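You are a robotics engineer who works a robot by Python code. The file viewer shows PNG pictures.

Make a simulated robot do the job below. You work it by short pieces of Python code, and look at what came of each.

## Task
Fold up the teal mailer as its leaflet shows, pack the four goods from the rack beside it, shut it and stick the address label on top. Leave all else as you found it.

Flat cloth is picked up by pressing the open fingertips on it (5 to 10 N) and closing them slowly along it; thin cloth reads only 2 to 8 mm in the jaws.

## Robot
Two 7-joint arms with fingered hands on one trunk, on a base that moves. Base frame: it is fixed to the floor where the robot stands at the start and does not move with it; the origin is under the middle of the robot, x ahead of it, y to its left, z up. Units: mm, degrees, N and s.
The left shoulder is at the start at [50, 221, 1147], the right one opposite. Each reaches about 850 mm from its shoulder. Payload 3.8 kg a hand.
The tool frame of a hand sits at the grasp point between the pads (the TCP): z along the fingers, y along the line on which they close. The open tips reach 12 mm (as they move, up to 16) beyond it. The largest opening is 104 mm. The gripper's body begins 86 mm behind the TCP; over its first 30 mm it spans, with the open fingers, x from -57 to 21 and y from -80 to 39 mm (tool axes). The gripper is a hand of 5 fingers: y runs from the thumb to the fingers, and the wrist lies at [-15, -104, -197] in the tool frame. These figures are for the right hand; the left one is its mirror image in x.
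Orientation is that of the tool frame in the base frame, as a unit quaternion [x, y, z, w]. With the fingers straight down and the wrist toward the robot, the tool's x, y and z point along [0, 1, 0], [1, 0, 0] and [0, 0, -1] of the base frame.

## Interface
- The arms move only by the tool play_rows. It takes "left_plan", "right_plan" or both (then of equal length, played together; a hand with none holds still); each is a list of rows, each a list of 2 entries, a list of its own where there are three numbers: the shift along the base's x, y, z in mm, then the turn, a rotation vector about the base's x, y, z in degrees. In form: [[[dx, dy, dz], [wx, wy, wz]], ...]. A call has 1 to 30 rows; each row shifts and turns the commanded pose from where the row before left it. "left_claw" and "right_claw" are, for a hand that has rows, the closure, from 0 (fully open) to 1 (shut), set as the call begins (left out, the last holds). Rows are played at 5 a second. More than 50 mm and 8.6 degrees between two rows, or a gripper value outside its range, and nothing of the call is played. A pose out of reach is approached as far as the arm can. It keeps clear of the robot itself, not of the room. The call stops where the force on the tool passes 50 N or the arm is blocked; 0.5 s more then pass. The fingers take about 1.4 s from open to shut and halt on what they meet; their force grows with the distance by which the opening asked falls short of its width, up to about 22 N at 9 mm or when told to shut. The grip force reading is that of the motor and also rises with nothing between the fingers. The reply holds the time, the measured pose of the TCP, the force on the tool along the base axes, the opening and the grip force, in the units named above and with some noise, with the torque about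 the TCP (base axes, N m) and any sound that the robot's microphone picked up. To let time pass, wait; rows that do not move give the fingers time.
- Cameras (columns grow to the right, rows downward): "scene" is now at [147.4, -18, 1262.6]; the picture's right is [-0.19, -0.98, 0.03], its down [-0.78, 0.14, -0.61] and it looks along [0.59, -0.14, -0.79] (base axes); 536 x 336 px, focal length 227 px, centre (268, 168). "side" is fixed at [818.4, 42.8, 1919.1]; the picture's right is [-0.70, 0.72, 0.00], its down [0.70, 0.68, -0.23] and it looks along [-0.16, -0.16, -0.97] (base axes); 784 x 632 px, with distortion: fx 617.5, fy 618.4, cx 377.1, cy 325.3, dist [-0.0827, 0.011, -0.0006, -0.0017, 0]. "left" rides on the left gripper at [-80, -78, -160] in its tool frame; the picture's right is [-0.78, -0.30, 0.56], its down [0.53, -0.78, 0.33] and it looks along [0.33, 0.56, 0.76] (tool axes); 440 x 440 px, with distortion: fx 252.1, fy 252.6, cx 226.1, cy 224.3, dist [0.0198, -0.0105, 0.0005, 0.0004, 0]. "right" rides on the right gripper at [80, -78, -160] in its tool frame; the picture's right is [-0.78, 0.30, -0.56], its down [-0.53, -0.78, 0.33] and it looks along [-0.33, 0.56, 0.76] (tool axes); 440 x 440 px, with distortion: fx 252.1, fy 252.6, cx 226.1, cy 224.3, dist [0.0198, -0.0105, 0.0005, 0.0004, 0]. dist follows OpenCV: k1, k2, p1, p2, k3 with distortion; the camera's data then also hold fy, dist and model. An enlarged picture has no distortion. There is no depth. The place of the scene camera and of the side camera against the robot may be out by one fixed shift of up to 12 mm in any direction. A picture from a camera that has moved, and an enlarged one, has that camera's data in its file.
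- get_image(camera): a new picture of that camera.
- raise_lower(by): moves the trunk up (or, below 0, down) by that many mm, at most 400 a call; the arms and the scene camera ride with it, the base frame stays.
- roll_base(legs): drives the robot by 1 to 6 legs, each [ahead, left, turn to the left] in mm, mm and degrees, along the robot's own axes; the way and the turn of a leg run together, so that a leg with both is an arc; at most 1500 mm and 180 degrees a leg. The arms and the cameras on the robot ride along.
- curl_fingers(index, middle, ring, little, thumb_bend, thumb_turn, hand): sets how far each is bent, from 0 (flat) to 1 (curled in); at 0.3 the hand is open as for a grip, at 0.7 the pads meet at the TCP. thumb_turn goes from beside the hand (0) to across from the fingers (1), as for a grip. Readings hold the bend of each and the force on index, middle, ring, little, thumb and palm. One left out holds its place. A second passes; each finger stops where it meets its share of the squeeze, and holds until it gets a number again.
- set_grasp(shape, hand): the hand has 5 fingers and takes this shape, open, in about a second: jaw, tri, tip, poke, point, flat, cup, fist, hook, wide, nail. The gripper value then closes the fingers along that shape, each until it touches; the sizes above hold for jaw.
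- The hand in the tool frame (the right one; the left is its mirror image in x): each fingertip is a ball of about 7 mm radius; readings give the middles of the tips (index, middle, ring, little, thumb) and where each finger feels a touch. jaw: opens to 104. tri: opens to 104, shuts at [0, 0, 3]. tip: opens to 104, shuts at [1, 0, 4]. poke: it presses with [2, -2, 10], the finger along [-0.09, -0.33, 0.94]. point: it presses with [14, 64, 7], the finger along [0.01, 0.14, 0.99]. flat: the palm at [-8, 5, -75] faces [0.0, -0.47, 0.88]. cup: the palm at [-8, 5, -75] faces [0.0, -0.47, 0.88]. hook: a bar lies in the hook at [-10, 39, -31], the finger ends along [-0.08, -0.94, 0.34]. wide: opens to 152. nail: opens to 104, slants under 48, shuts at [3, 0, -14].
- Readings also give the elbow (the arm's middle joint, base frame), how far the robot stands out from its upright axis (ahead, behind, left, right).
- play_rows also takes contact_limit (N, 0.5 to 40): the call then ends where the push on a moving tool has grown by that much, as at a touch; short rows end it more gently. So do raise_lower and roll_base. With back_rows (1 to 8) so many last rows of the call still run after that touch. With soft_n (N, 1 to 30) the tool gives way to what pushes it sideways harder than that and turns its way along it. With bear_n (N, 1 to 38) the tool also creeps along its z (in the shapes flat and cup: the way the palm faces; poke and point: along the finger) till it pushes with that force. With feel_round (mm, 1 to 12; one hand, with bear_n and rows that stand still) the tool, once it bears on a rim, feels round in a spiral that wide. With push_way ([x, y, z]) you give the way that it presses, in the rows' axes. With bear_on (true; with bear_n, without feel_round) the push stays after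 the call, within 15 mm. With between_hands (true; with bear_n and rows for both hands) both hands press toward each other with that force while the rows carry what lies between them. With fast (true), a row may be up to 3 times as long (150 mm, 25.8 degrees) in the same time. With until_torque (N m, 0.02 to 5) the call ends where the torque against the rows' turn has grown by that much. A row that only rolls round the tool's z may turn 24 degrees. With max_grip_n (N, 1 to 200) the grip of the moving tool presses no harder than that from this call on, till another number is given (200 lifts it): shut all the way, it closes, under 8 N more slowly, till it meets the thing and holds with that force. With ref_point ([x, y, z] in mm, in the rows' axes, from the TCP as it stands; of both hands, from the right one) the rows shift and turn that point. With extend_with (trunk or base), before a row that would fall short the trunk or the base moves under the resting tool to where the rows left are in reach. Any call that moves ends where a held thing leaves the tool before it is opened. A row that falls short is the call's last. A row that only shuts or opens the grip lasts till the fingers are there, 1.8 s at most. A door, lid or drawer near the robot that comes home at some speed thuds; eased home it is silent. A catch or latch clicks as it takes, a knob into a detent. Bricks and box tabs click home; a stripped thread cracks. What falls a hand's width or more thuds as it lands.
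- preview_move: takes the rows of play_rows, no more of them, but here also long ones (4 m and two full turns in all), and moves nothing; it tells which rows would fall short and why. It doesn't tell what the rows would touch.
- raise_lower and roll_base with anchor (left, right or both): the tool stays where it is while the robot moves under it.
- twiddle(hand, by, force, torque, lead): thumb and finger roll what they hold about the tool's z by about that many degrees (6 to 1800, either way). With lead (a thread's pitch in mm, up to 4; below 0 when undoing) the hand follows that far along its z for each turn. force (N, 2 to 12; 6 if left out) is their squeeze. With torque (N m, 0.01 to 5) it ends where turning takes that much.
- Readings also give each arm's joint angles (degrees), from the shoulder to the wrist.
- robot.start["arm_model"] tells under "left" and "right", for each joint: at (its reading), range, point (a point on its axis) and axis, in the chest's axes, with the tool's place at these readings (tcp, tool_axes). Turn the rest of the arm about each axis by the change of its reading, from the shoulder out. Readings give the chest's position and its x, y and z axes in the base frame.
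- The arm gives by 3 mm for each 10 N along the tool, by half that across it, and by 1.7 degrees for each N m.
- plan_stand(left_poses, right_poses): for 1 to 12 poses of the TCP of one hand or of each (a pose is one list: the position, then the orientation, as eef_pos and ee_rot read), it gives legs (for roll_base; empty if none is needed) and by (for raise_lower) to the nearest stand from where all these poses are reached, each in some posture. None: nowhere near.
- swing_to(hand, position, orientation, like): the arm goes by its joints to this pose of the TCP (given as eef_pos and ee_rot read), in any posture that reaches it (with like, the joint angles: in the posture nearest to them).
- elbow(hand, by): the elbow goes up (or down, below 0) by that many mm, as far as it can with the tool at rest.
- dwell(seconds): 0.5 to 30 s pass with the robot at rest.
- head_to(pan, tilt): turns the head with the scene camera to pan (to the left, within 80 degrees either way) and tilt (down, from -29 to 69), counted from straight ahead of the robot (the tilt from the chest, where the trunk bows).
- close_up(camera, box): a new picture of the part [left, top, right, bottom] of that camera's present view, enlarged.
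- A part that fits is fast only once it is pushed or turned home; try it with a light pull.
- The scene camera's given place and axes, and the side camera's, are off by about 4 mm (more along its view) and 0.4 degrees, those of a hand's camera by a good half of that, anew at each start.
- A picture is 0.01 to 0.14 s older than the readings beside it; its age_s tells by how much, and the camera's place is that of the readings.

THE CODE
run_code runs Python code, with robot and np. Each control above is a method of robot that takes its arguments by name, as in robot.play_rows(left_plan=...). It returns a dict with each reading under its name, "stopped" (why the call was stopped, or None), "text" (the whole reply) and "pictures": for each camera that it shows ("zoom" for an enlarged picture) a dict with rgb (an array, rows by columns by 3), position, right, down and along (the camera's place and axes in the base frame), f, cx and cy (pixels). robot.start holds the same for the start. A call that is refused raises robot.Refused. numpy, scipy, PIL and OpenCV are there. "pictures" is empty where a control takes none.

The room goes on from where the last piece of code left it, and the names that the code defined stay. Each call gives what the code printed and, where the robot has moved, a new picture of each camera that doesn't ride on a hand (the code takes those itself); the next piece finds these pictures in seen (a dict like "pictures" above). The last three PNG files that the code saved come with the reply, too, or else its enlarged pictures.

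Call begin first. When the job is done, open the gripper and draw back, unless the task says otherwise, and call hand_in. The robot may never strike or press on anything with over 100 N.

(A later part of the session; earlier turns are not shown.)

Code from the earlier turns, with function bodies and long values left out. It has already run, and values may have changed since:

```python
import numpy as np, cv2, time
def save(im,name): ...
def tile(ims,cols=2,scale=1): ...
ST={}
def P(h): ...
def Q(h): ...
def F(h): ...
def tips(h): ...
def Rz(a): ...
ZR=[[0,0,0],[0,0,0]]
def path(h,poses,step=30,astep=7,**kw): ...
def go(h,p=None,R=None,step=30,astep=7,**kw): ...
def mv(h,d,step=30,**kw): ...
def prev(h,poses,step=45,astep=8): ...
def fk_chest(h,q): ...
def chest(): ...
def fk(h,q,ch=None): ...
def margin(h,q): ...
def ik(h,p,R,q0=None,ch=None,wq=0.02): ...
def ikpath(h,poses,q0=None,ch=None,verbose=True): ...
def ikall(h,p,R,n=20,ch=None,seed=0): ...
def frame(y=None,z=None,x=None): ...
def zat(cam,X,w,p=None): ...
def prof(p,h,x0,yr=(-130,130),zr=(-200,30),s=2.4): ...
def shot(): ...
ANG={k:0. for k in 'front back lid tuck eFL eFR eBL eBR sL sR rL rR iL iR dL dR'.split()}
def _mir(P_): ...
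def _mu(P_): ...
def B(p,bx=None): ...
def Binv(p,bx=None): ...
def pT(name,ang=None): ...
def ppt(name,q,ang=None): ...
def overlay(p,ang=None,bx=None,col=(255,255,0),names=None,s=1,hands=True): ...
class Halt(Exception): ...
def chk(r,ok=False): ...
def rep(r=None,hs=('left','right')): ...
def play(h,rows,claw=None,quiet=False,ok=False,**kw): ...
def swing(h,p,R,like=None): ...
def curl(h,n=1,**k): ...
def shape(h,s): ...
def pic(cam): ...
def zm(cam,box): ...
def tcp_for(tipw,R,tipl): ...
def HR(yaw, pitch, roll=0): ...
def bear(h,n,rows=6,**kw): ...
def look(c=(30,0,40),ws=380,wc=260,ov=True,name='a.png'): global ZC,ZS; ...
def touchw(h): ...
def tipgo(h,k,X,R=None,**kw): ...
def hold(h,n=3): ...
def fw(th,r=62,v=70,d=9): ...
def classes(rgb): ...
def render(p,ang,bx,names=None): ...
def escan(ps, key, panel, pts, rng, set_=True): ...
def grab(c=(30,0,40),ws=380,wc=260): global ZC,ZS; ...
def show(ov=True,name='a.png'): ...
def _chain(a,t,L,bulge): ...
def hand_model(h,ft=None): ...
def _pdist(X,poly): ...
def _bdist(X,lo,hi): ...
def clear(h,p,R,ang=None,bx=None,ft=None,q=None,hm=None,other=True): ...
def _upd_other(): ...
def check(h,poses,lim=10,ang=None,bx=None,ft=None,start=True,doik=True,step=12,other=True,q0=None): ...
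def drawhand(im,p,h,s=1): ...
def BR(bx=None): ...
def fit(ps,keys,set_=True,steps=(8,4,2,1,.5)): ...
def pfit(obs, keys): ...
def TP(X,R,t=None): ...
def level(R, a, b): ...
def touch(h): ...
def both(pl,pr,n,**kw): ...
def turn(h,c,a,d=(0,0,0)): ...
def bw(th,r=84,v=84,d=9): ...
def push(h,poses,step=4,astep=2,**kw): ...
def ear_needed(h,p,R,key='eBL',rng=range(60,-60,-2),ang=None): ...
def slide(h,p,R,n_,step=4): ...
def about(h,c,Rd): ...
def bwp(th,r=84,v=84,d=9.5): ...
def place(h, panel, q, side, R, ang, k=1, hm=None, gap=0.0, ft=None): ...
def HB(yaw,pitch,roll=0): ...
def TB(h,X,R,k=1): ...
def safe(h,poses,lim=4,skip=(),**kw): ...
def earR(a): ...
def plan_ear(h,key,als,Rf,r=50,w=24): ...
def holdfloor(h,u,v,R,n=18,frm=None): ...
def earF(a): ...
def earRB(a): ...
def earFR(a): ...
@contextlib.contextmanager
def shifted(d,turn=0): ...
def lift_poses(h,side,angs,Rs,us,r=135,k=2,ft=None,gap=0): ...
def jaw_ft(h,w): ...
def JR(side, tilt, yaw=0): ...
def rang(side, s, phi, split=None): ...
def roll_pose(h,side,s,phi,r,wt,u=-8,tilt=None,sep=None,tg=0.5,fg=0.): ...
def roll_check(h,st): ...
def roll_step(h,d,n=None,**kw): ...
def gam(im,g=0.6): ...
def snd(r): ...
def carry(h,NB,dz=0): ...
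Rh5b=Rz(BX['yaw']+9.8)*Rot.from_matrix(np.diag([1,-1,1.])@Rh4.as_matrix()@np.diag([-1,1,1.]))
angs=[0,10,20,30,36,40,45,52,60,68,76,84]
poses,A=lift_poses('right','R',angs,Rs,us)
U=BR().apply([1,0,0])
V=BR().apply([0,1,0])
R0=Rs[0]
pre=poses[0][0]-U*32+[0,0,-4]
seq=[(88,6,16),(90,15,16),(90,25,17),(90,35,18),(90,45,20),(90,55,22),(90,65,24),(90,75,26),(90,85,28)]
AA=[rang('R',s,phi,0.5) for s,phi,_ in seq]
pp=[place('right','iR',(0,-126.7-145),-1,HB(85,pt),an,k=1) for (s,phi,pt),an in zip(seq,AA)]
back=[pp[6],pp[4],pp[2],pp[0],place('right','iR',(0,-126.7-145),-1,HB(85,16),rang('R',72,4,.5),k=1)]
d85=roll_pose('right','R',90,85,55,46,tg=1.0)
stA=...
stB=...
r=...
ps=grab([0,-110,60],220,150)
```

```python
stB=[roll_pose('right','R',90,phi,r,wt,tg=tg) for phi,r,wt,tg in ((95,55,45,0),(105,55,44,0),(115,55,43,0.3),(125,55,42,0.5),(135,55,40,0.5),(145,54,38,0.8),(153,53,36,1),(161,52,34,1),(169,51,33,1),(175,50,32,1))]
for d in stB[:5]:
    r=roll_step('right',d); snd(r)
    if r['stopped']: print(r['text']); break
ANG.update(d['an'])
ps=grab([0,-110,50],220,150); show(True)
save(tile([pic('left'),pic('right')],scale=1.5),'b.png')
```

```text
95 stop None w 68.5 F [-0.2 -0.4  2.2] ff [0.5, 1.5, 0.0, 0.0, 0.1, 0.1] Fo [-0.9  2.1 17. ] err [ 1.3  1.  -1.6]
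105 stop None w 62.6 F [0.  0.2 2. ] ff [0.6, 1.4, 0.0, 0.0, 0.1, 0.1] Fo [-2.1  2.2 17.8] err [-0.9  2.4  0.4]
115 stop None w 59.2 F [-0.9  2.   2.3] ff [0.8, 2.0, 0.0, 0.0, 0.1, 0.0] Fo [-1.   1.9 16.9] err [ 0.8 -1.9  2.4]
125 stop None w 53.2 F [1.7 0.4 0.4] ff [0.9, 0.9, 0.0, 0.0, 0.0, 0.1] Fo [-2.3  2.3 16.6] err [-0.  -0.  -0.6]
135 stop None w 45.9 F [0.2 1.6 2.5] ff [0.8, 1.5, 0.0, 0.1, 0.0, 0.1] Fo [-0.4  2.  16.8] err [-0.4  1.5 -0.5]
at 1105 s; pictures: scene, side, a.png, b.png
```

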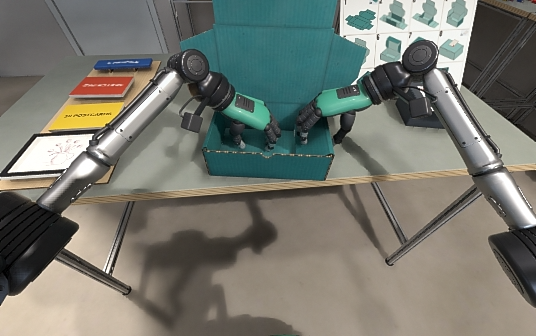

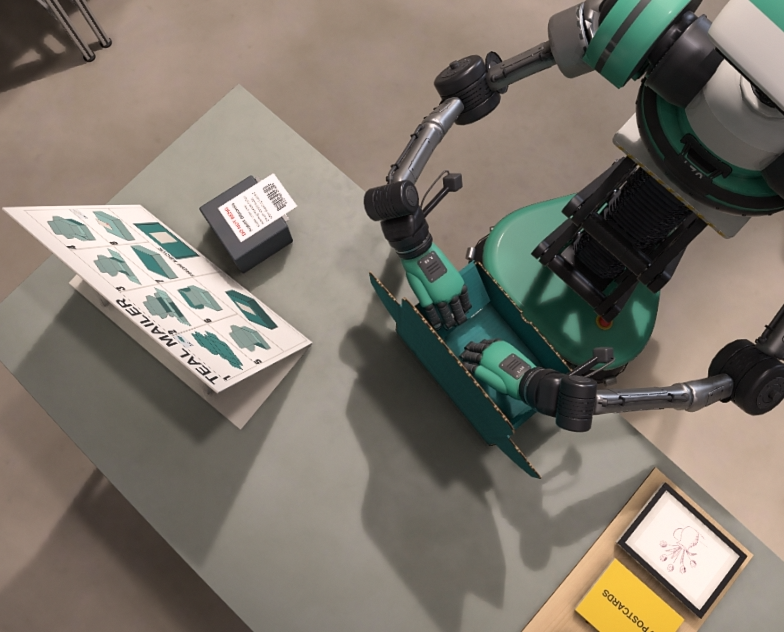

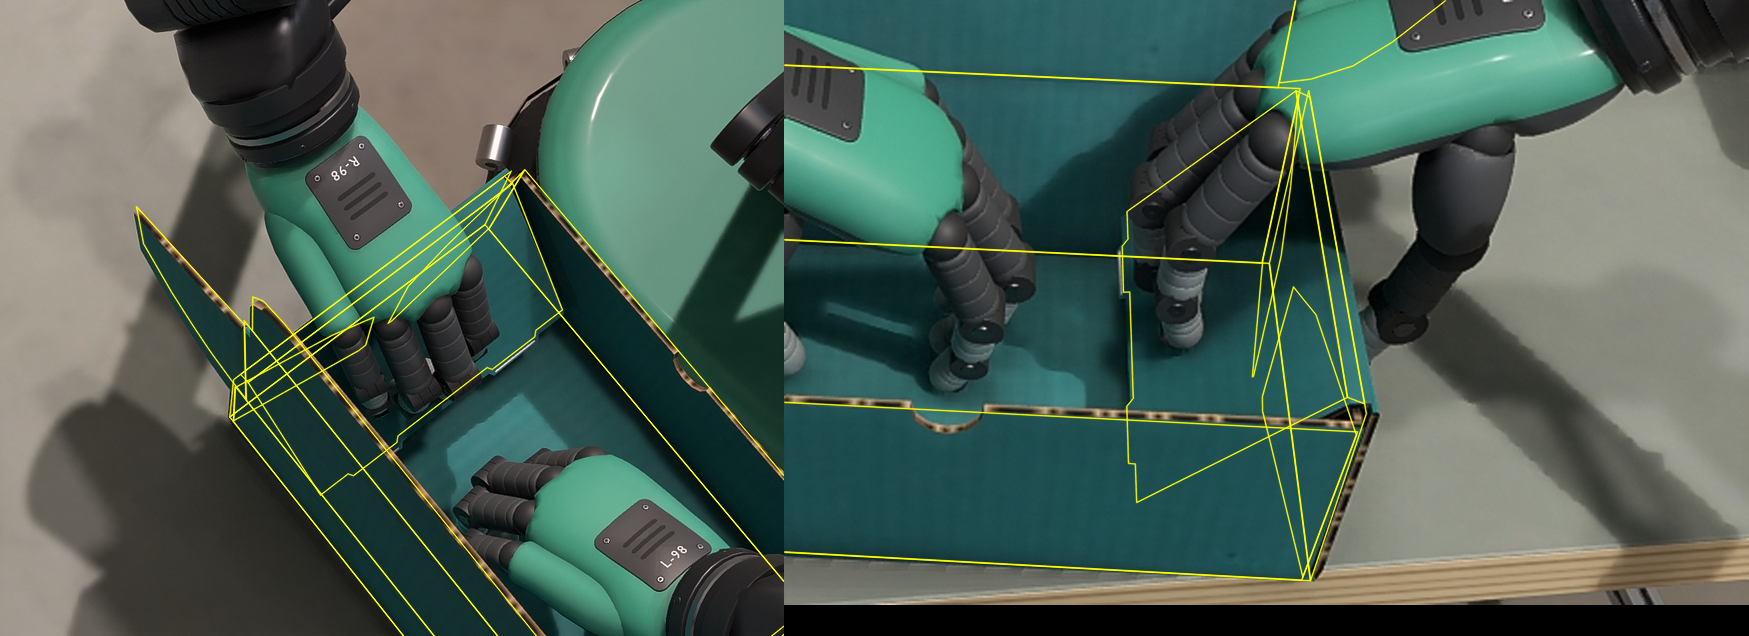

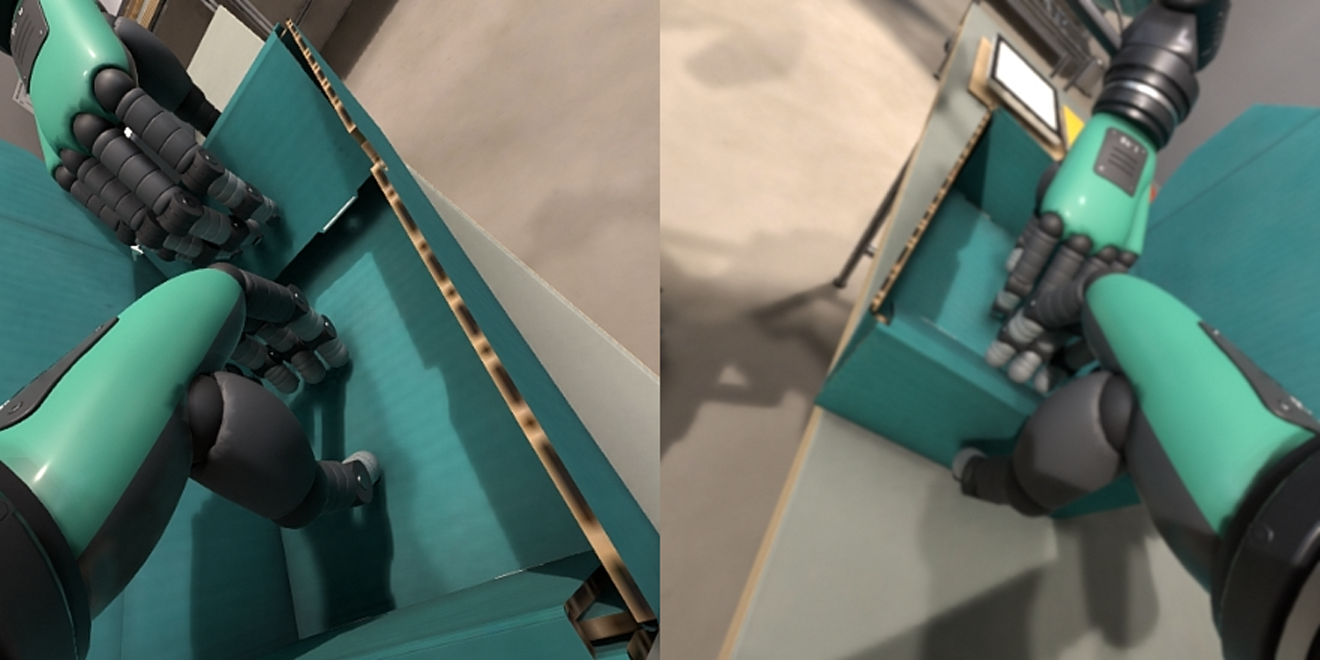

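```python
stB=[roll_pose('right','R',90,phi,r,wt,tg=tg) for phi,r,wt,tg in ((145,54,38,-1),(153,53,36,-1),(161,52,34,-1),(169,51,33,-1),(175,50,32,-0.5))]
for d in stB:
    r=roll_step('right',d); snd(r)
    if r['stopped']: print(r['text']); break
d=dict(stB[-1])
for w,dv in ((8,2.0),(4,3.0),(0,3.5)):
    d['w']=w; d['p']=stB[-1]['p']-V*dv; d['phi']=w
    r=roll_step('right',d)
    if r['stopped'] or snd(r): print(r['text']); break
print(Binv(tips('right')).round().tolist())
z=zat('left',B([-30,-119,5]),110); z3=zat('scene',B([0,-119,10]),70)
save(tile([gam(z),gam(z3)],cols=2,scale=1.5),'c.png')
```

```text
145 stop None w 37.3 F [-1.   1.6  0.9] ff [1.4, 1.0, 0.5, 0.0, 0.9, 0.0] Fo [-0.1  1.1 17.1] err [ 1.4 -1.1 -1.7]
153 stop None w 28.4 F [ 1.  -0.8  1.6] ff [1.5, 0.7, 0.0, 0.1, 2.8, 0.0] Fo [-1.1  2.3 17.1] err [ 0.4 -0.   1.7]
161 stop None w 23.6 F [ 0.9 -2.7  6.4] ff [3.8, 1.5, 0.1, 0.0, 7.3, 0.0] Fo [-1.4  1.2 15.9] err [0.2 1.4 1.4]
169 stop None w 22.6 F [ 4.3  5.1 10.7] ff [11.8, 6.8, 0.9, 1.2, 12.8, 0.0] Fo [-1.   0.5 17.5] err [-2.5  2.9  2. ]
175 stop None w 21.4 F [-1.   9.6 14.7] ff [14.6, 9.6, 2.7, 2.0, 16.1, 0.0] Fo [ 0.6 -1.2 18.3] err [0.5 1.7 3.8]
8 stop None w 21.7 F [ 1.3 13.2 20.5] ff [16.7, 11.8, 3.5, 2.6, 16.2, 0.0] Fo [-0.9 -1.9 17.4] err [0.3 3.2 3.6]
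4 stop None w 21.8 F [ 0.7 18.2 25.4] ff [18.7, 12.8, 4.4, 3.4, 15.3, 0.0] Fo [ 0.2 -1.1 17.3] err [-0.3  2.8  2.8]
0 stop None w 22.2 F [ 1.2 20.7 30.4] ff [20.3, 14.7, 4.2, 3.7, 14.4, 0.1] Fo [ 0.7 -1.6 18.3] err [-0.4  3.3  2.5]
[[-14.0, -101.0, 35.0], [4.0, -99.0, 36.0], [19.0, -101.0, 39.0], [34.0, -104.0, 51.0], [-8.0, -133.0, 36.0]]
at 1113 s; pictures: scene, side, c.png
```

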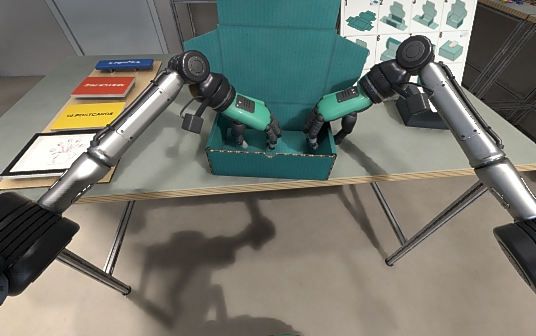

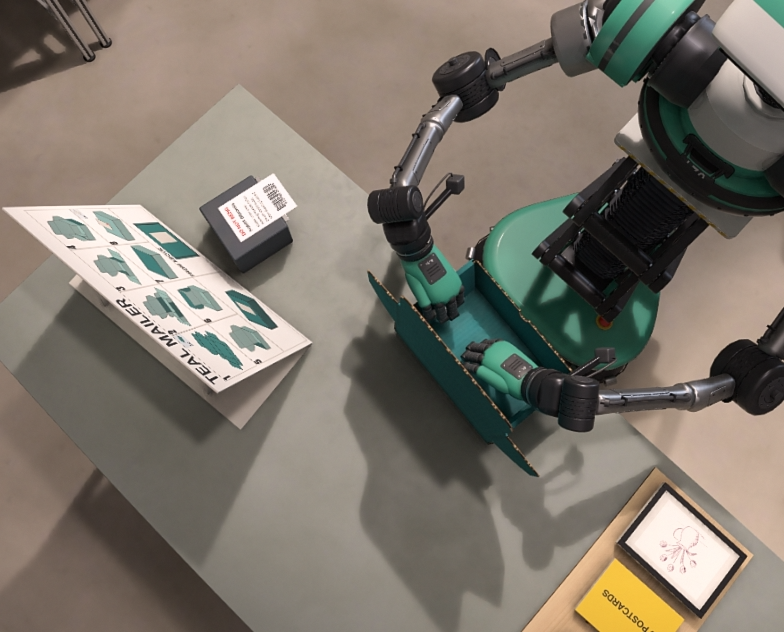

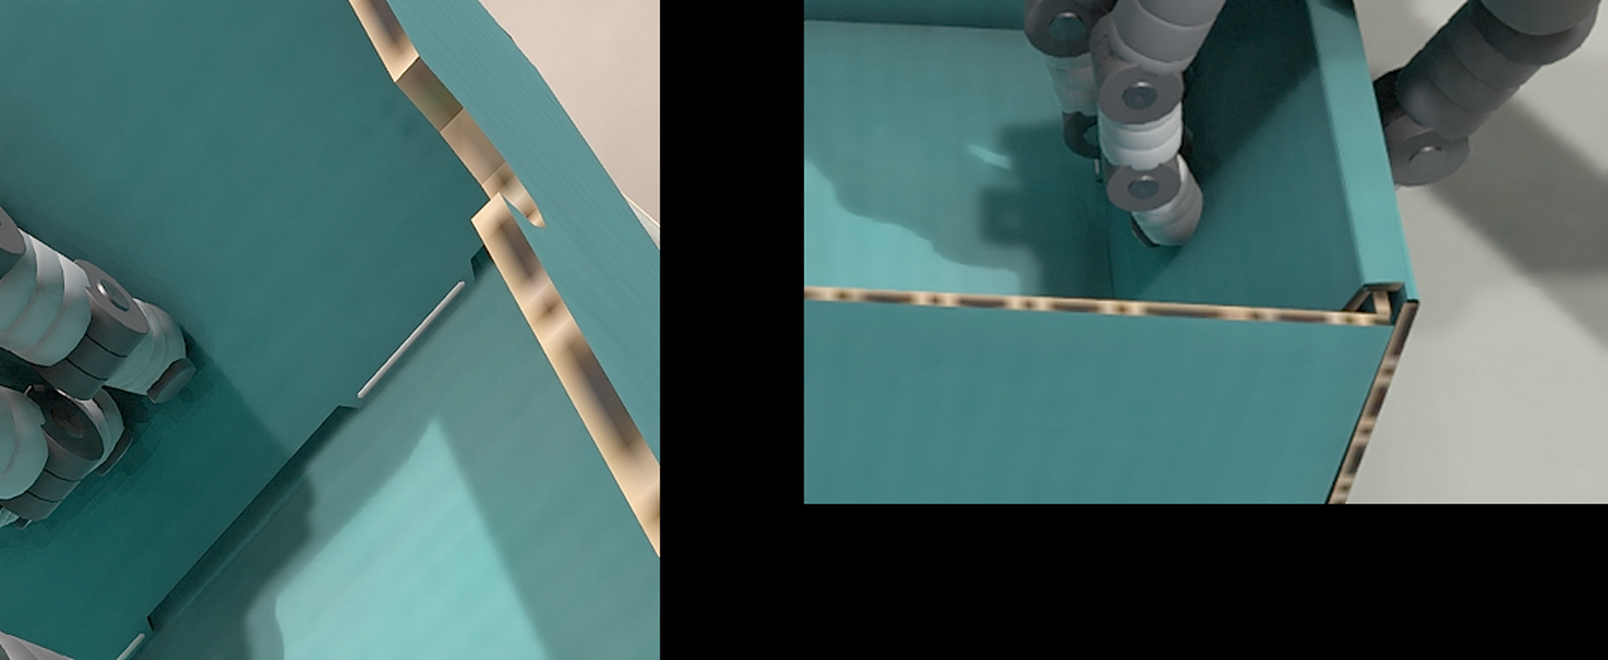

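```python
for i in range(10):
    f=np.array(ST['right_mean force']) if i else F('right')
    fv=f@V
    dz=1.0 if f[2]>8 else 0.6; dv=np.clip(fv*0.05,-0.6,0.6)
    r=play('right',[[(V*dv+[0,0,dz]).tolist(),[0,0,0]]]*2+[ZR]*2,ok=True,quiet=True)
    print(i,Binv(P('right')).round(1),ST['right_grip_width'],ST['right_mean force'],ST['right_finger forces'],r['stopped'])
    if snd(r) or r['stopped'] or ST['right_grip_width']<11 or ST['right_mean force'][2]<-3: break
z=zat('left',B([-30,-119,5]),110); z3=zat('scene',B([0,-119,10]),70)
save(tile([gam(z),gam(z3)],cols=2,scale=1.5),'c.png')
```

```text
0 [  -7.4 -126.6   37.9] 22.1 [-0.9, 14.18, 27.34] [17.7, 12.1, 3.4, 3.4, 16.6, 0.0] None
1 [  -7.6 -126.5   38.1] 22.2 [0.93, 12.47, 23.96] [16.8, 11.6, 3.1, 3.2, 16.4, 0.1] None
2 [  -7.6 -126.3   38.4] 21.9 [1.31, 11.15, 19.32] [15.8, 11.0, 3.0, 2.8, 16.1, 0.1] None
3 [  -7.2 -125.1   39. ] 21.8 [0.89, 10.31, 16.81] [15.3, 10.6, 2.6, 2.5, 16.6, 0.1] None
4 [  -7.2 -125.1   39.2] 21.3 [0.38, 9.53, 15.17] [15.0, 10.2, 2.6, 2.4, 16.6, 0.0] None
5 [  -7.2 -124.7   39.4] 21.3 [0.65, 7.97, 12.26] [14.1, 9.6, 2.1, 2.0, 16.7, 0.0] None
6 [  -7.  -125.4   39.3] 20.6 [0.05, 6.72, 10.28] [13.6, 9.4, 1.9, 1.8, 16.9, 0.1] None
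7 [  -6.7 -125.2   39.7] 20.4 [1.04, 7.11, 5.41] [12.2, 8.7, 2.0, 2.0, 16.3, 0.1] None
8 [  -6.5 -125.    39.8] 20.2 [0.19, 5.7, 3.35] [11.9, 8.1, 1.5, 1.8, 16.5, 0.0] None
9 [  -7.1 -125.6   40.2] 20.0 [0.08, 5.21, 1.95] [11.4, 7.5, 1.7, 1.7, 16.4, 0.1] None
at 1123 s; pictures: scene, side, c.png
```

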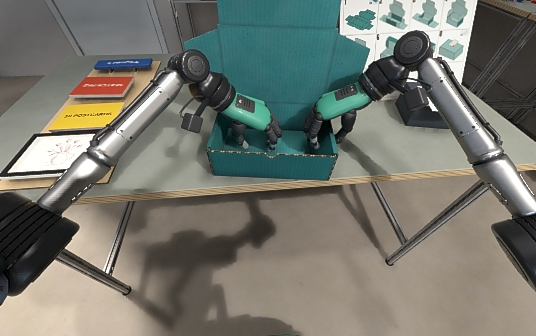

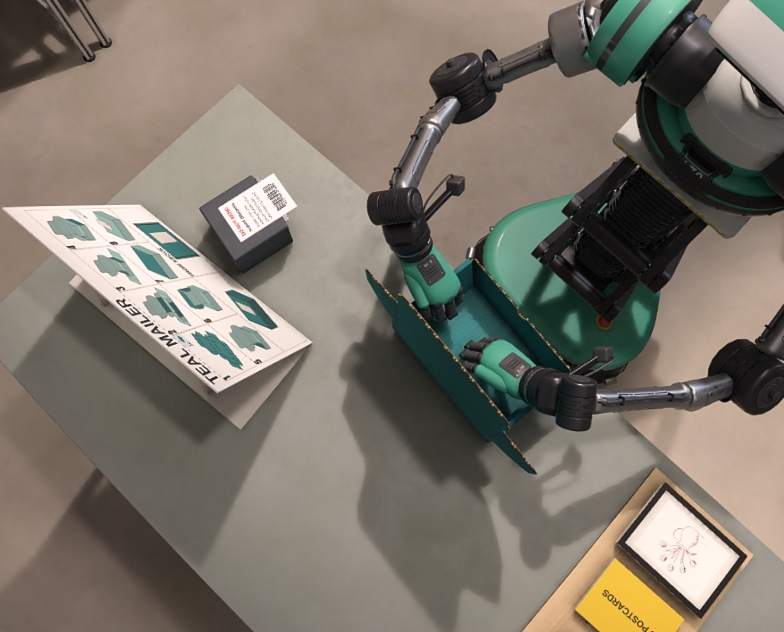

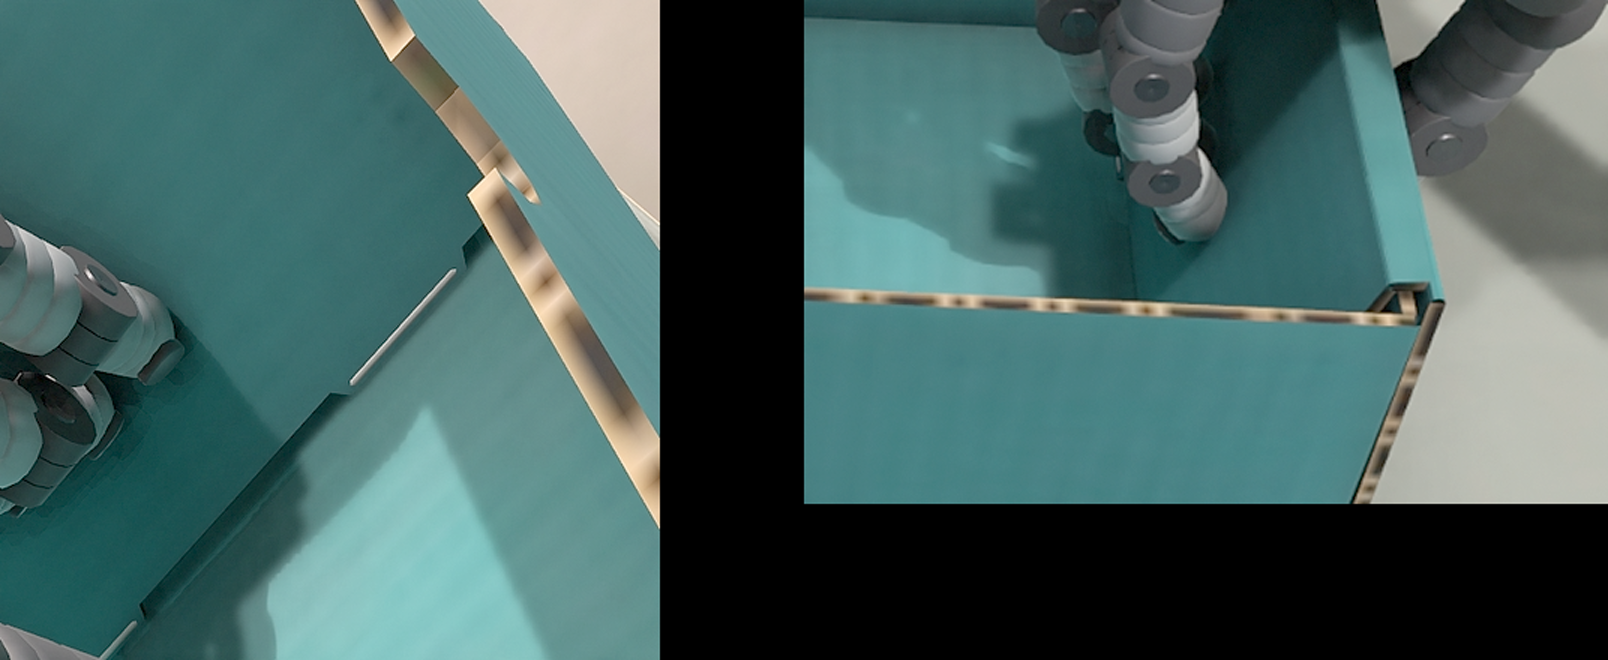

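```python
th=tips('right')[4]-P('right')
# raising the fingers (at +v of the thumb) is a positive turn about +u
for i in range(7):
    w=(U*1.0).tolist()
    r=play('right',[[[0,0,0],w]]*2+[ZR]*2,ok=True,quiet=True,ref_point=th.tolist())
    th=tips('right')[4]-P('right')
    print(i,Binv(tips('right'))[[0,1,4]].round(1).tolist(),ST['right_grip_width'],ST['right_mean force'],ST['right_finger forces'],r['stopped'])
    if snd(r) or r['stopped'] or ST['right_grip_width']<11 or ST['right_mean force'][2]<-4: break
z=zat('left',B([-30,-119,5]),110); z3=zat('scene',B([0,-119,10]),70)
save(tile([gam(z),gam(z3)],cols=2,scale=1.5),'c.png')
```

```text
0 [[-13.5, -106.5, 35.9], [3.5, -105.9, 36.5], [-7.4, -139.2, 38.7]] 20.0 [1.65, 4.97, 2.23] [11.3, 7.2, 1.7, 2.5, 16.6, 0.0] None
1 [[-13.7, -105.8, 35.8], [3.4, -105.2, 36.4], [-6.7, -137.4, 37.2]] 20.0 [0.3, 3.9, 1.91] [10.9, 6.3, 2.0, 1.9, 17.0, 0.0] None
2 [[-12.7, -108.3, 36.5], [4.4, -106.4, 37.2], [-6.8, -137.8, 36.7]] 19.7 [-0.79, 2.24, 0.47] [9.6, 5.2, 1.3, 2.1, 16.9, 0.0] None
3 [[-13.0, -109.3, 37.9], [4.0, -108.5, 38.5], [-7.8, -137.9, 36.9]] 19.1 [0.15, 0.96, -0.16] [8.5, 4.1, 1.1, 2.0, 15.5, 0.0] None
4 [[-12.6, -111.3, 37.5], [4.6, -109.1, 38.0], [-7.5, -137.7, 36.7]] 16.0 [1.0, -1.45, 0.02] [8.8, 4.1, 0.6, 1.7, 17.6, 0.0] None
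5 [[-12.1, -111.0, 38.7], [4.9, -109.6, 39.0], [-7.0, -137.5, 37.1]] 15.1 [-0.17, -1.31, -0.05] [7.6, 3.2, 1.4, 2.3, 16.8, 0.0] None
6 [[-13.0, -111.5, 40.4], [4.3, -110.6, 40.9], [-6.6, -135.9, 37.3]] 14.7 [0.0, -2.09, -0.71] [7.7, 3.0, 1.1, 2.3, 16.8, 0.0] None
at 1130 s; pictures: scene, side, c.png
```

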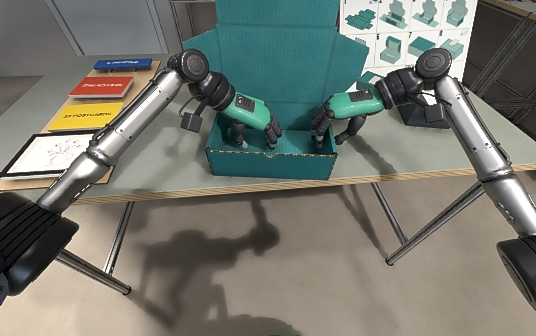

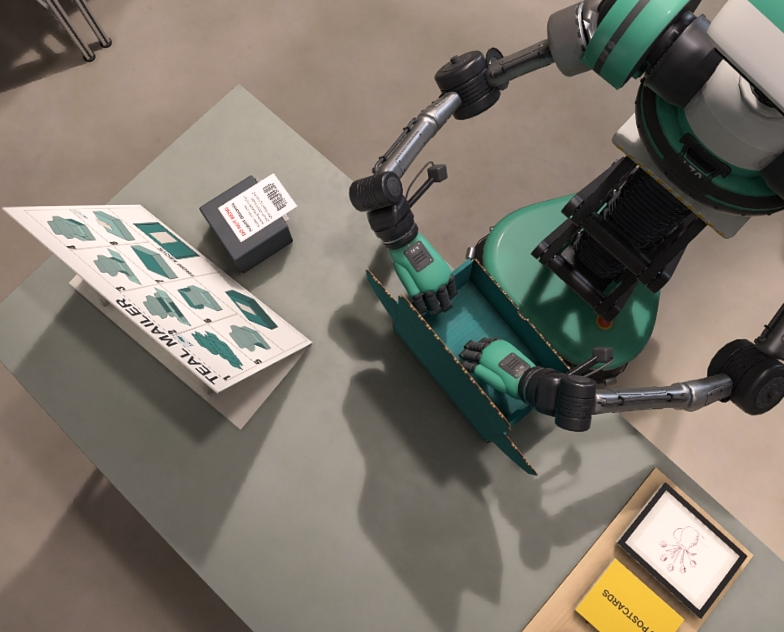

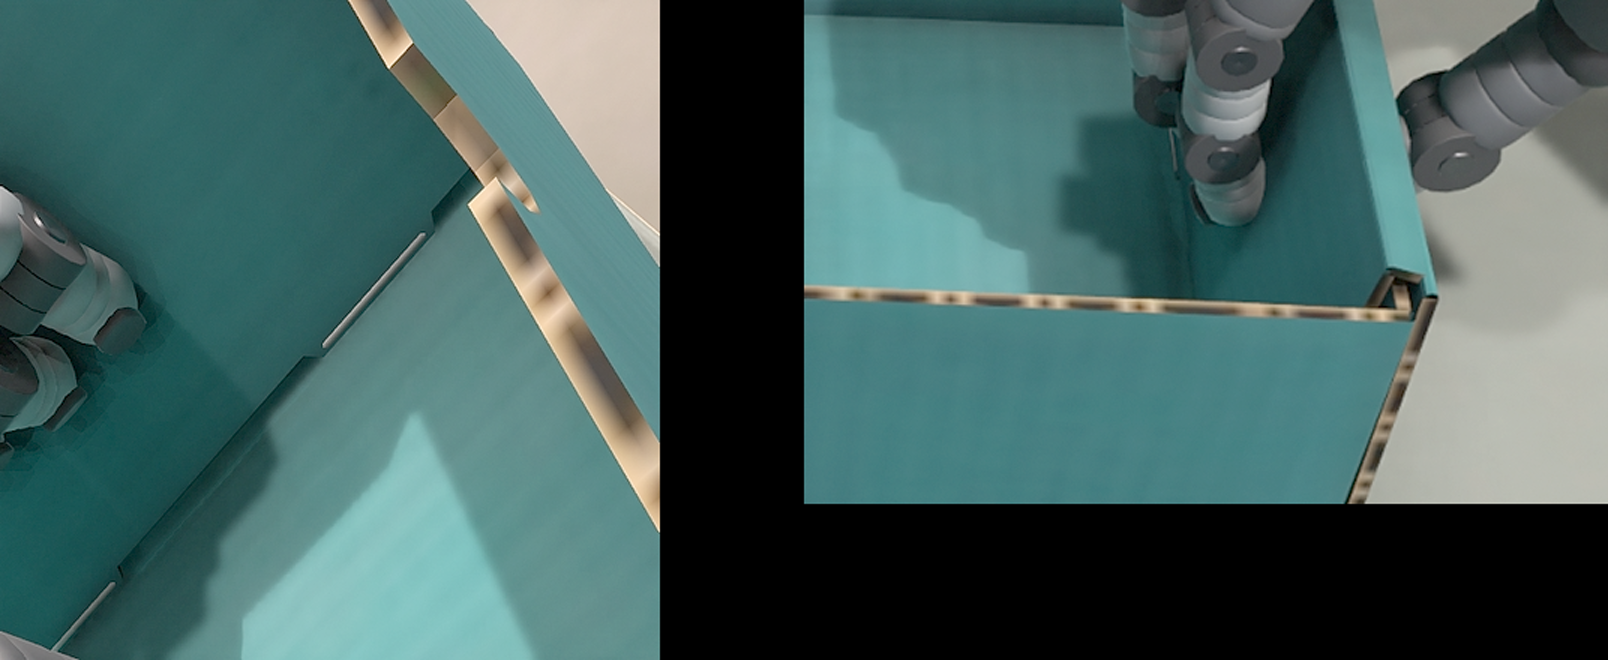

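```python
for i in range(7):
    th=tips('right')[4]-P('right')
    fv=np.array(ST['right_mean force'])@V
    dv=-0.7 if fv<4 else 0
    r=play('right',[[(V*dv).tolist(),(U*0.5).tolist()]]*2+[ZR]*2,ok=True,quiet=True,ref_point=th.tolist())
    print(i,Binv(tips('right'))[[0,1,4]].round(1).tolist(),ST['right_grip_width'],ST['right_mean force'],ST['right_finger forces'],r['stopped'])
    if snd(r) or r['stopped'] or ST['right_grip_width']<10 or ST['right_mean force'][2]<-4: break
z=zat('left',B([-30,-119,5]),110); z3=zat('scene',B([0,-119,10]),70)
save(tile([gam(z),gam(z3)],cols=2,scale=1.5),'c.png')
```

```text
0 [[-12.6, -113.0, 40.6], [4.7, -112.1, 41.2], [-7.5, -137.0, 37.9]] 14.4 [0.05, 1.4, -0.74] [8.6, 3.4, 1.5, 3.1, 15.6, 0.0] None
1 [[-11.8, -115.0, 39.1], [4.3, -114.5, 39.4], [-5.9, -136.5, 36.9]] 12.4 [0.6, 2.74, -0.82] [9.2, 5.1, 1.0, 3.1, 15.2, 0.0] None
2 [[-11.8, -116.8, 40.1], [4.3, -116.1, 40.4], [-6.9, -136.5, 38.3]] 12.5 [-0.12, 3.39, -1.02] [8.9, 4.5, 0.7, 3.4, 14.3, 0.0] None
3 [[-12.6, -119.0, 40.6], [3.4, -118.2, 41.0], [-7.9, -137.2, 38.4]] 9.2 [0.87, 5.83, -1.37] [9.7, 5.7, 1.4, 4.0, 15.7, 0.0] None
at 1134 s; pictures: scene, side, c.png
```

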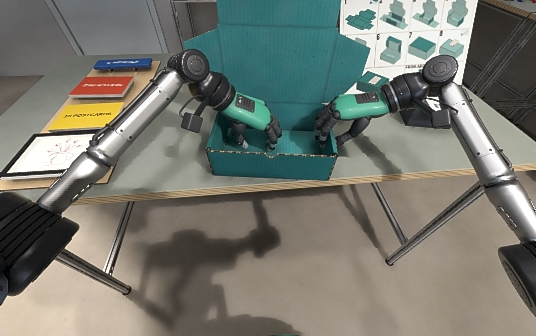

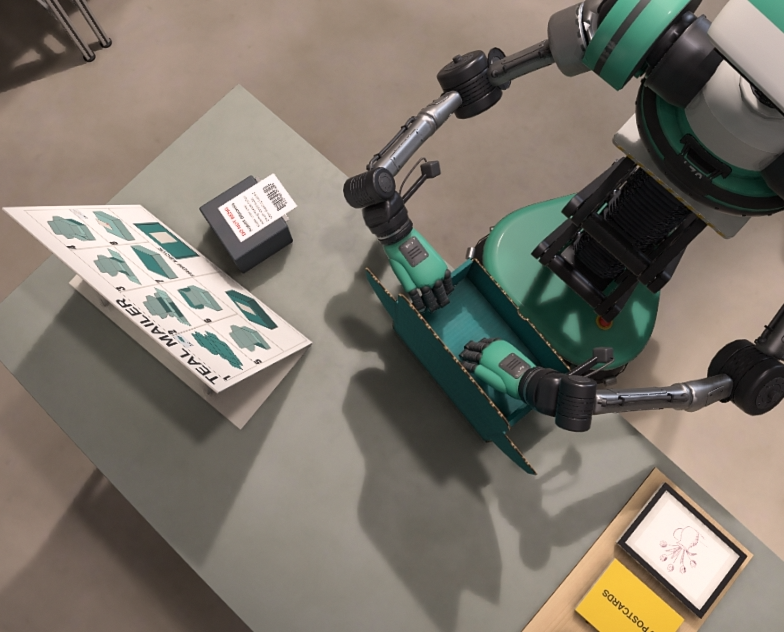

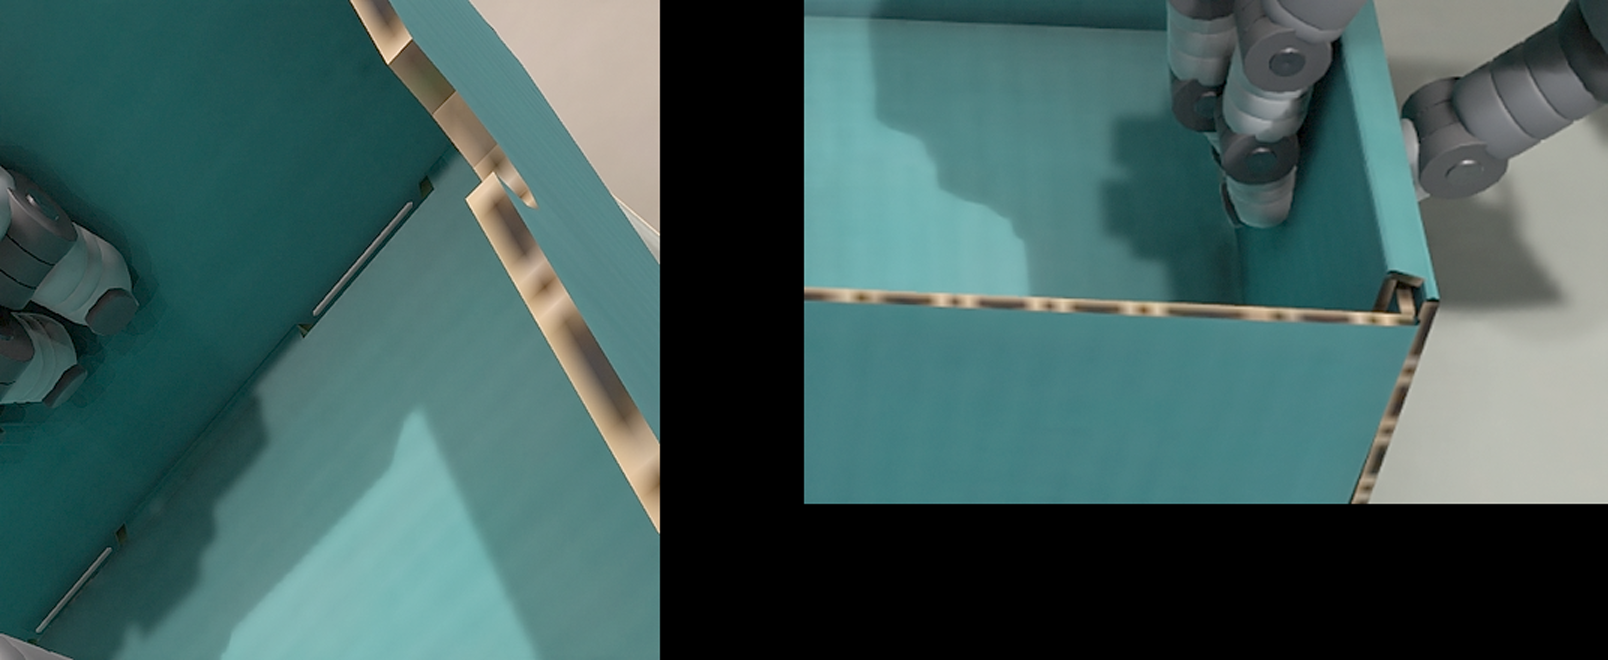

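```python
th=tips('right')[4]-P('right')
r=play('right',[[(V*-0.5).tolist(),(U*0.5).tolist()]]*2+[ZR]*2,ok=True,quiet=True,ref_point=th.tolist()); snd(r); print(ST['right_grip_width'],ST['right_mean force'])
for i in range(5):
    fv=np.array(ST['right_mean force'])@V
    r=play('right',[[(V*np.clip((fv-3)*0.08,-.5,.5)).tolist(),(U*-2).tolist()]]*2+[ZR]*2,ok=True,quiet=True)
    print(i,Binv(tips('right'))[[0,1,4]].round(1).tolist(),ST['right_grip_width'],ST['right_mean force'],ST['right_finger forces'],r['stopped'])
    if snd(r) or r['stopped']: break
z=zat('left',B([-30,-119,5]),110); z3=zat('scene',B([0,-119,10]),70)
save(tile([gam(z),gam(z3)],cols=2,scale=1.5),'c.png')
```

```text
7.9 [0.7, 6.37, -1.54]
0 [[-11.3, -118.3, 40.7], [4.0, -117.6, 40.4], [-7.3, -136.8, 38.6]] 7.9 [0.58, 6.43, -1.15] [10.2, 7.1, 1.0, 2.8, 15.2, 0.1] None
1 [[-11.2, -118.1, 39.9], [4.1, -117.6, 39.6], [-6.4, -137.6, 38.4]] 7.6 [0.51, 5.18, -0.41] [9.8, 6.7, 1.0, 2.7, 14.7, 0.0] None
2 [[-11.1, -120.4, 39.1], [5.0, -119.3, 39.6], [-7.4, -138.7, 39.1]] 7.3 [-0.08, 3.04, 0.19] [9.5, 6.5, 0.6, 1.7, 15.8, 0.0] None
3 [[-13.4, -120.0, 38.9], [3.4, -118.7, 39.0], [-7.0, -138.5, 39.9]] 7.8 [1.15, 3.54, -0.56] [10.4, 7.7, 1.2, 1.1, 15.7, 0.0] None
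4 [[-12.6, -118.9, 38.1], [4.1, -117.5, 38.0], [-6.2, -137.2, 40.3]] 7.8 [1.49, 5.86, -0.09] [11.3, 8.1, 1.8, 0.3, 15.2, 0.1] None
at 1140 s; pictures: scene, side, c.png
```

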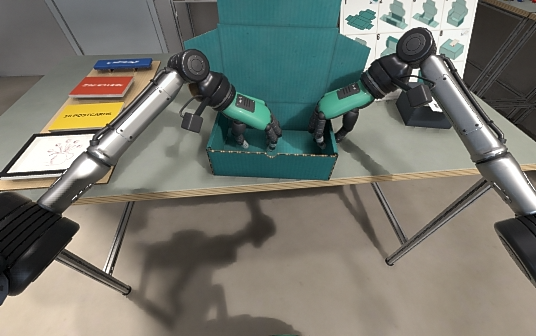

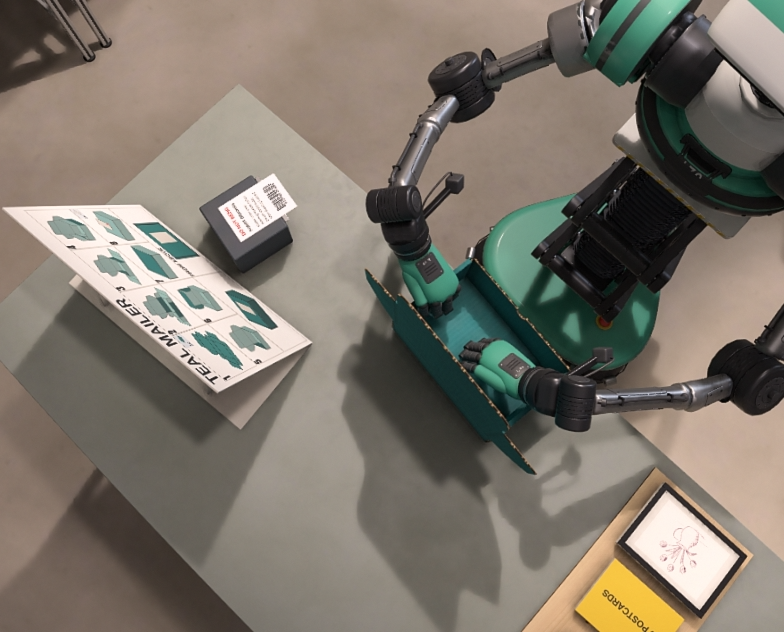

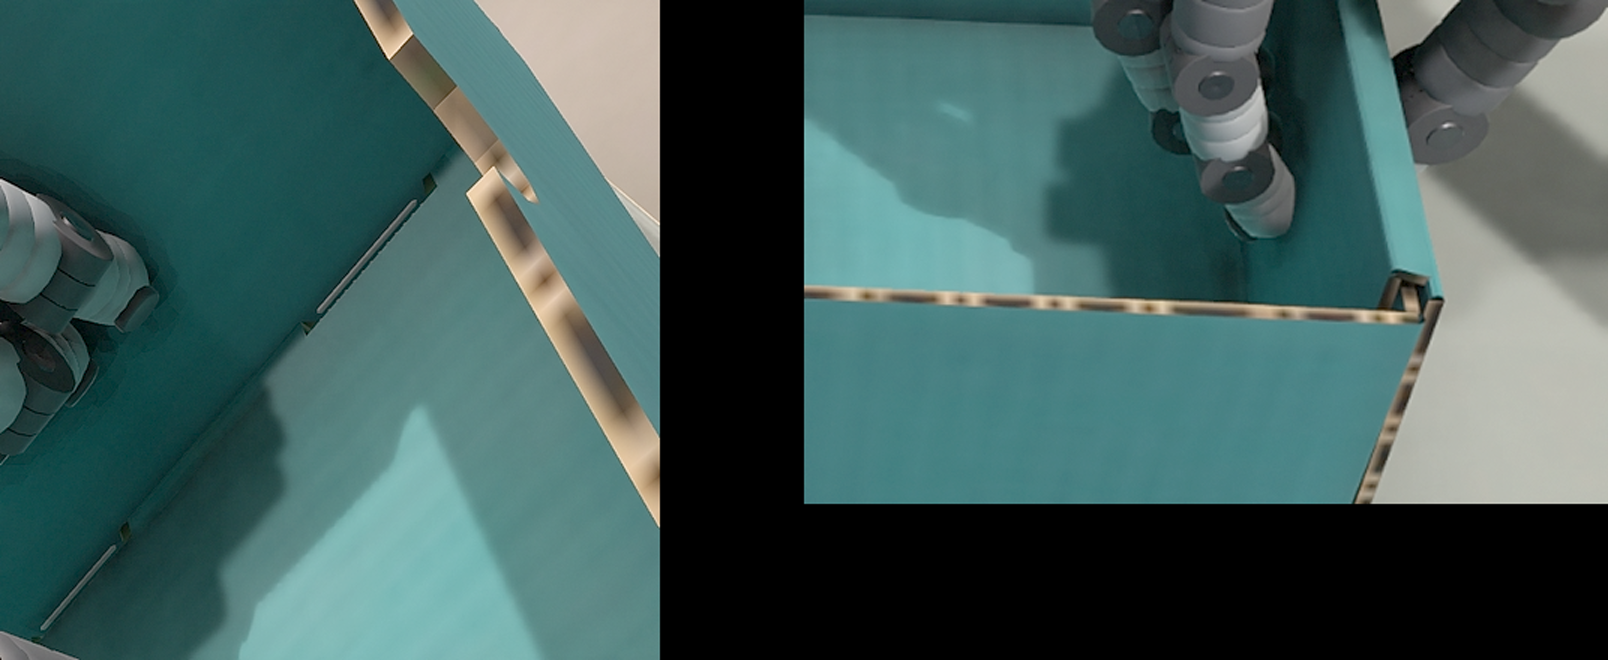

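```python
for i in range(4):
    r=play('right',[[[0,0,-1.3],[0,0,0]]]*2+[ZR]*2,ok=True,quiet=True)
    print(i,ST['right_grip_width'],ST['right_mean force'],ST['right_finger forces'],r['stopped']); snd(r)
    if ST['right_mean force'][2]>14: break
z0=zat('left',B([-43,-123,2]),74)
r=play('right',[[(V*0.4+[0,0,1.5]).tolist(),[0,0,0]]]*4+[ZR]*2,ok=True,quiet=True); print(ST['right_mean force']); snd(r)
for w in (13,20,30):
    r=play('right',[ZR]*4,claw=1-w/104,ok=True,quiet=True)
    print(w,ST['right_grip_width'],ST['right_mean force'],ST['right_finger forces'],r['stopped']); snd(r)
z=zat('left',B([-43,-123,2]),74); z3=zat('scene',B([0,-119,10]),70)
save(tile([gam(z0),gam(z),gam(z3)],cols=3,scale=1.2),'c.png')
```

```text
0 8.1 [0.82, 5.36, 0.17] [11.8, 8.4, 1.8, 0.4, 16.9, 0.0] None
1 8.4 [2.59, 2.61, 1.44] [11.5, 7.8, 1.5, 0.2, 18.2, 0.0] None
2 8.4 [1.21, 1.82, 5.2] [11.8, 8.0, 1.6, 0.2, 19.0, 0.0] None
3 8.5 [0.73, 1.44, 8.62] [11.8, 8.0, 1.6, 0.2, 20.2, 0.1] None
[1.02, 0.76, 2.2]
  > heard: click, click
13 13.8 [0.67, 0.75, 1.43] [0.2, 0.1, 0.6, 0.0, 0.3, 0.0] None
SOUND ['heard: click, click']
20 19.8 [-0.09, 0.1, -0.22] [0.0, 0.1, 0.1, 0.0, 0.0, 0.0] None
30 29.3 [-0.03, 0.02, 0.01] [0.0, 0.0, 0.0, 0.0, 0.1, 0.0] None
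at 1149 s; pictures: scene, side, c.png
```

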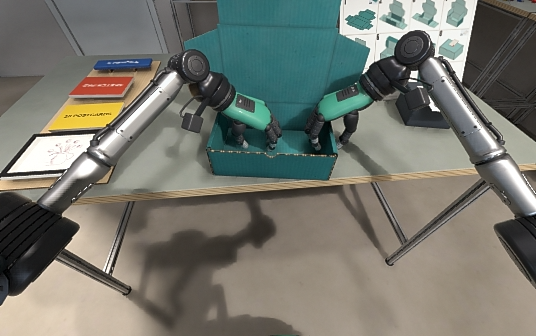

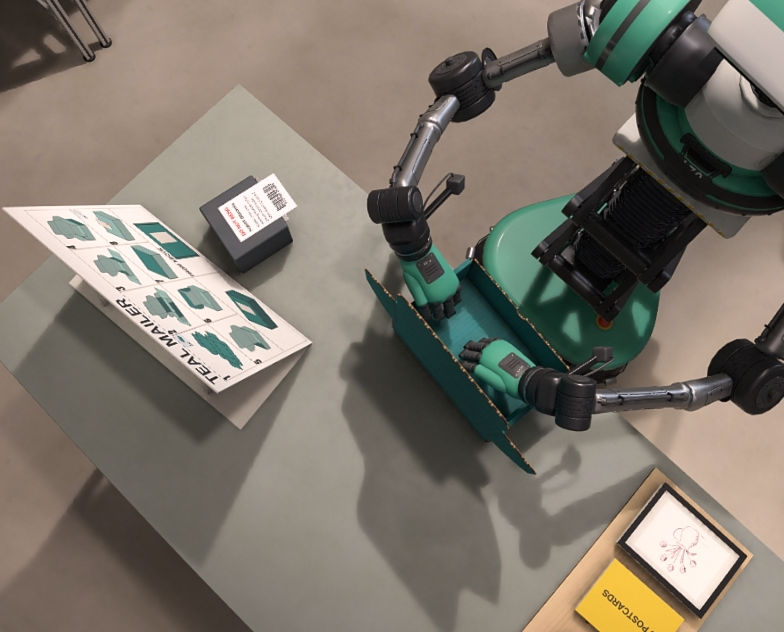

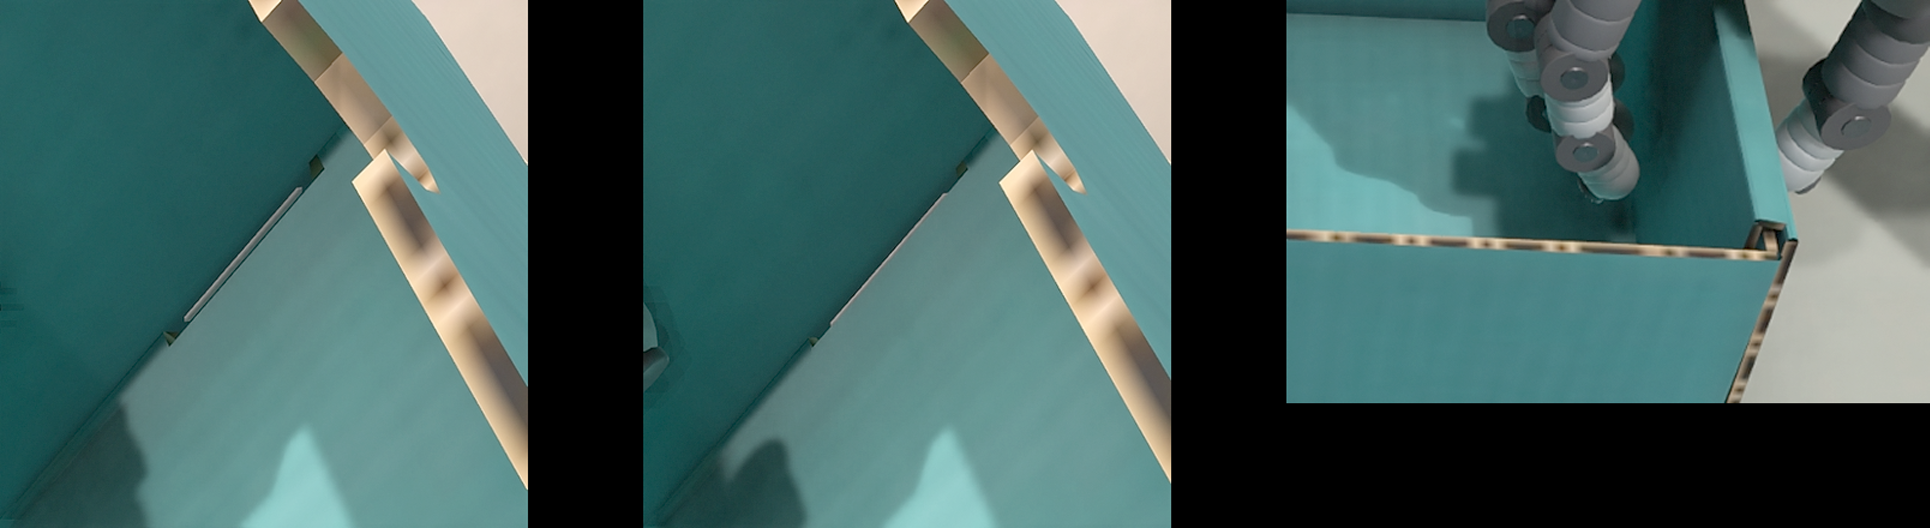

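```python
ANG.update(sR=90,rR=90,iR=90,eFR=90,eBR=90)
mv('left',[0,0,20],step=8,ok=True)
ps=grab([0,0,40],420,330); fit(ps,['x','y','yaw'])
safe('left',[(B([0,50,135]),None)],lim=4)
ps=grab([0,0,40],420,330); fit(ps,['x','y','yaw']); escan(ps,'front','front',[(-163,-120),(-163,120)],(76,92)); show(True)
z=zat('right',B([0,119,2]),110); z3=zat('scene',B([0,119,40]),70); z4=zat('scene',B([0,-119,40]),70)
save(tile([gam(z),gam(z3),gam(z4)],cols=3,scale=1.2),'c.png')
```

```text
l p [569.6  75.1 874.5] F [-0.5  0.4  0.5] w 47.9 ff [0.0, 0.1, 0.0, 0.0, 0.0, 0.0] q [63, 17, -45, 80, 74, -81, -55]
fit x=561.5 y=31.5 yaw=-7.5
0 [568.  81. 987.]  
l p [568.8  80.3 986.3] F [-0.4 -0.3 -0.5] w 47.4 ff [0.0, 0.0, 0.0, 0.1, 0.0, 0.0] q [73, 16, -40, 81, 78, -91, -49]
fit x=561.5 y=31.5 yaw=-7.7
front edge fit 87.5 per camera [87.5 86. ] [133.1 141. ]
at 1151 s; pictures: scene, side, a.png, c.png
```

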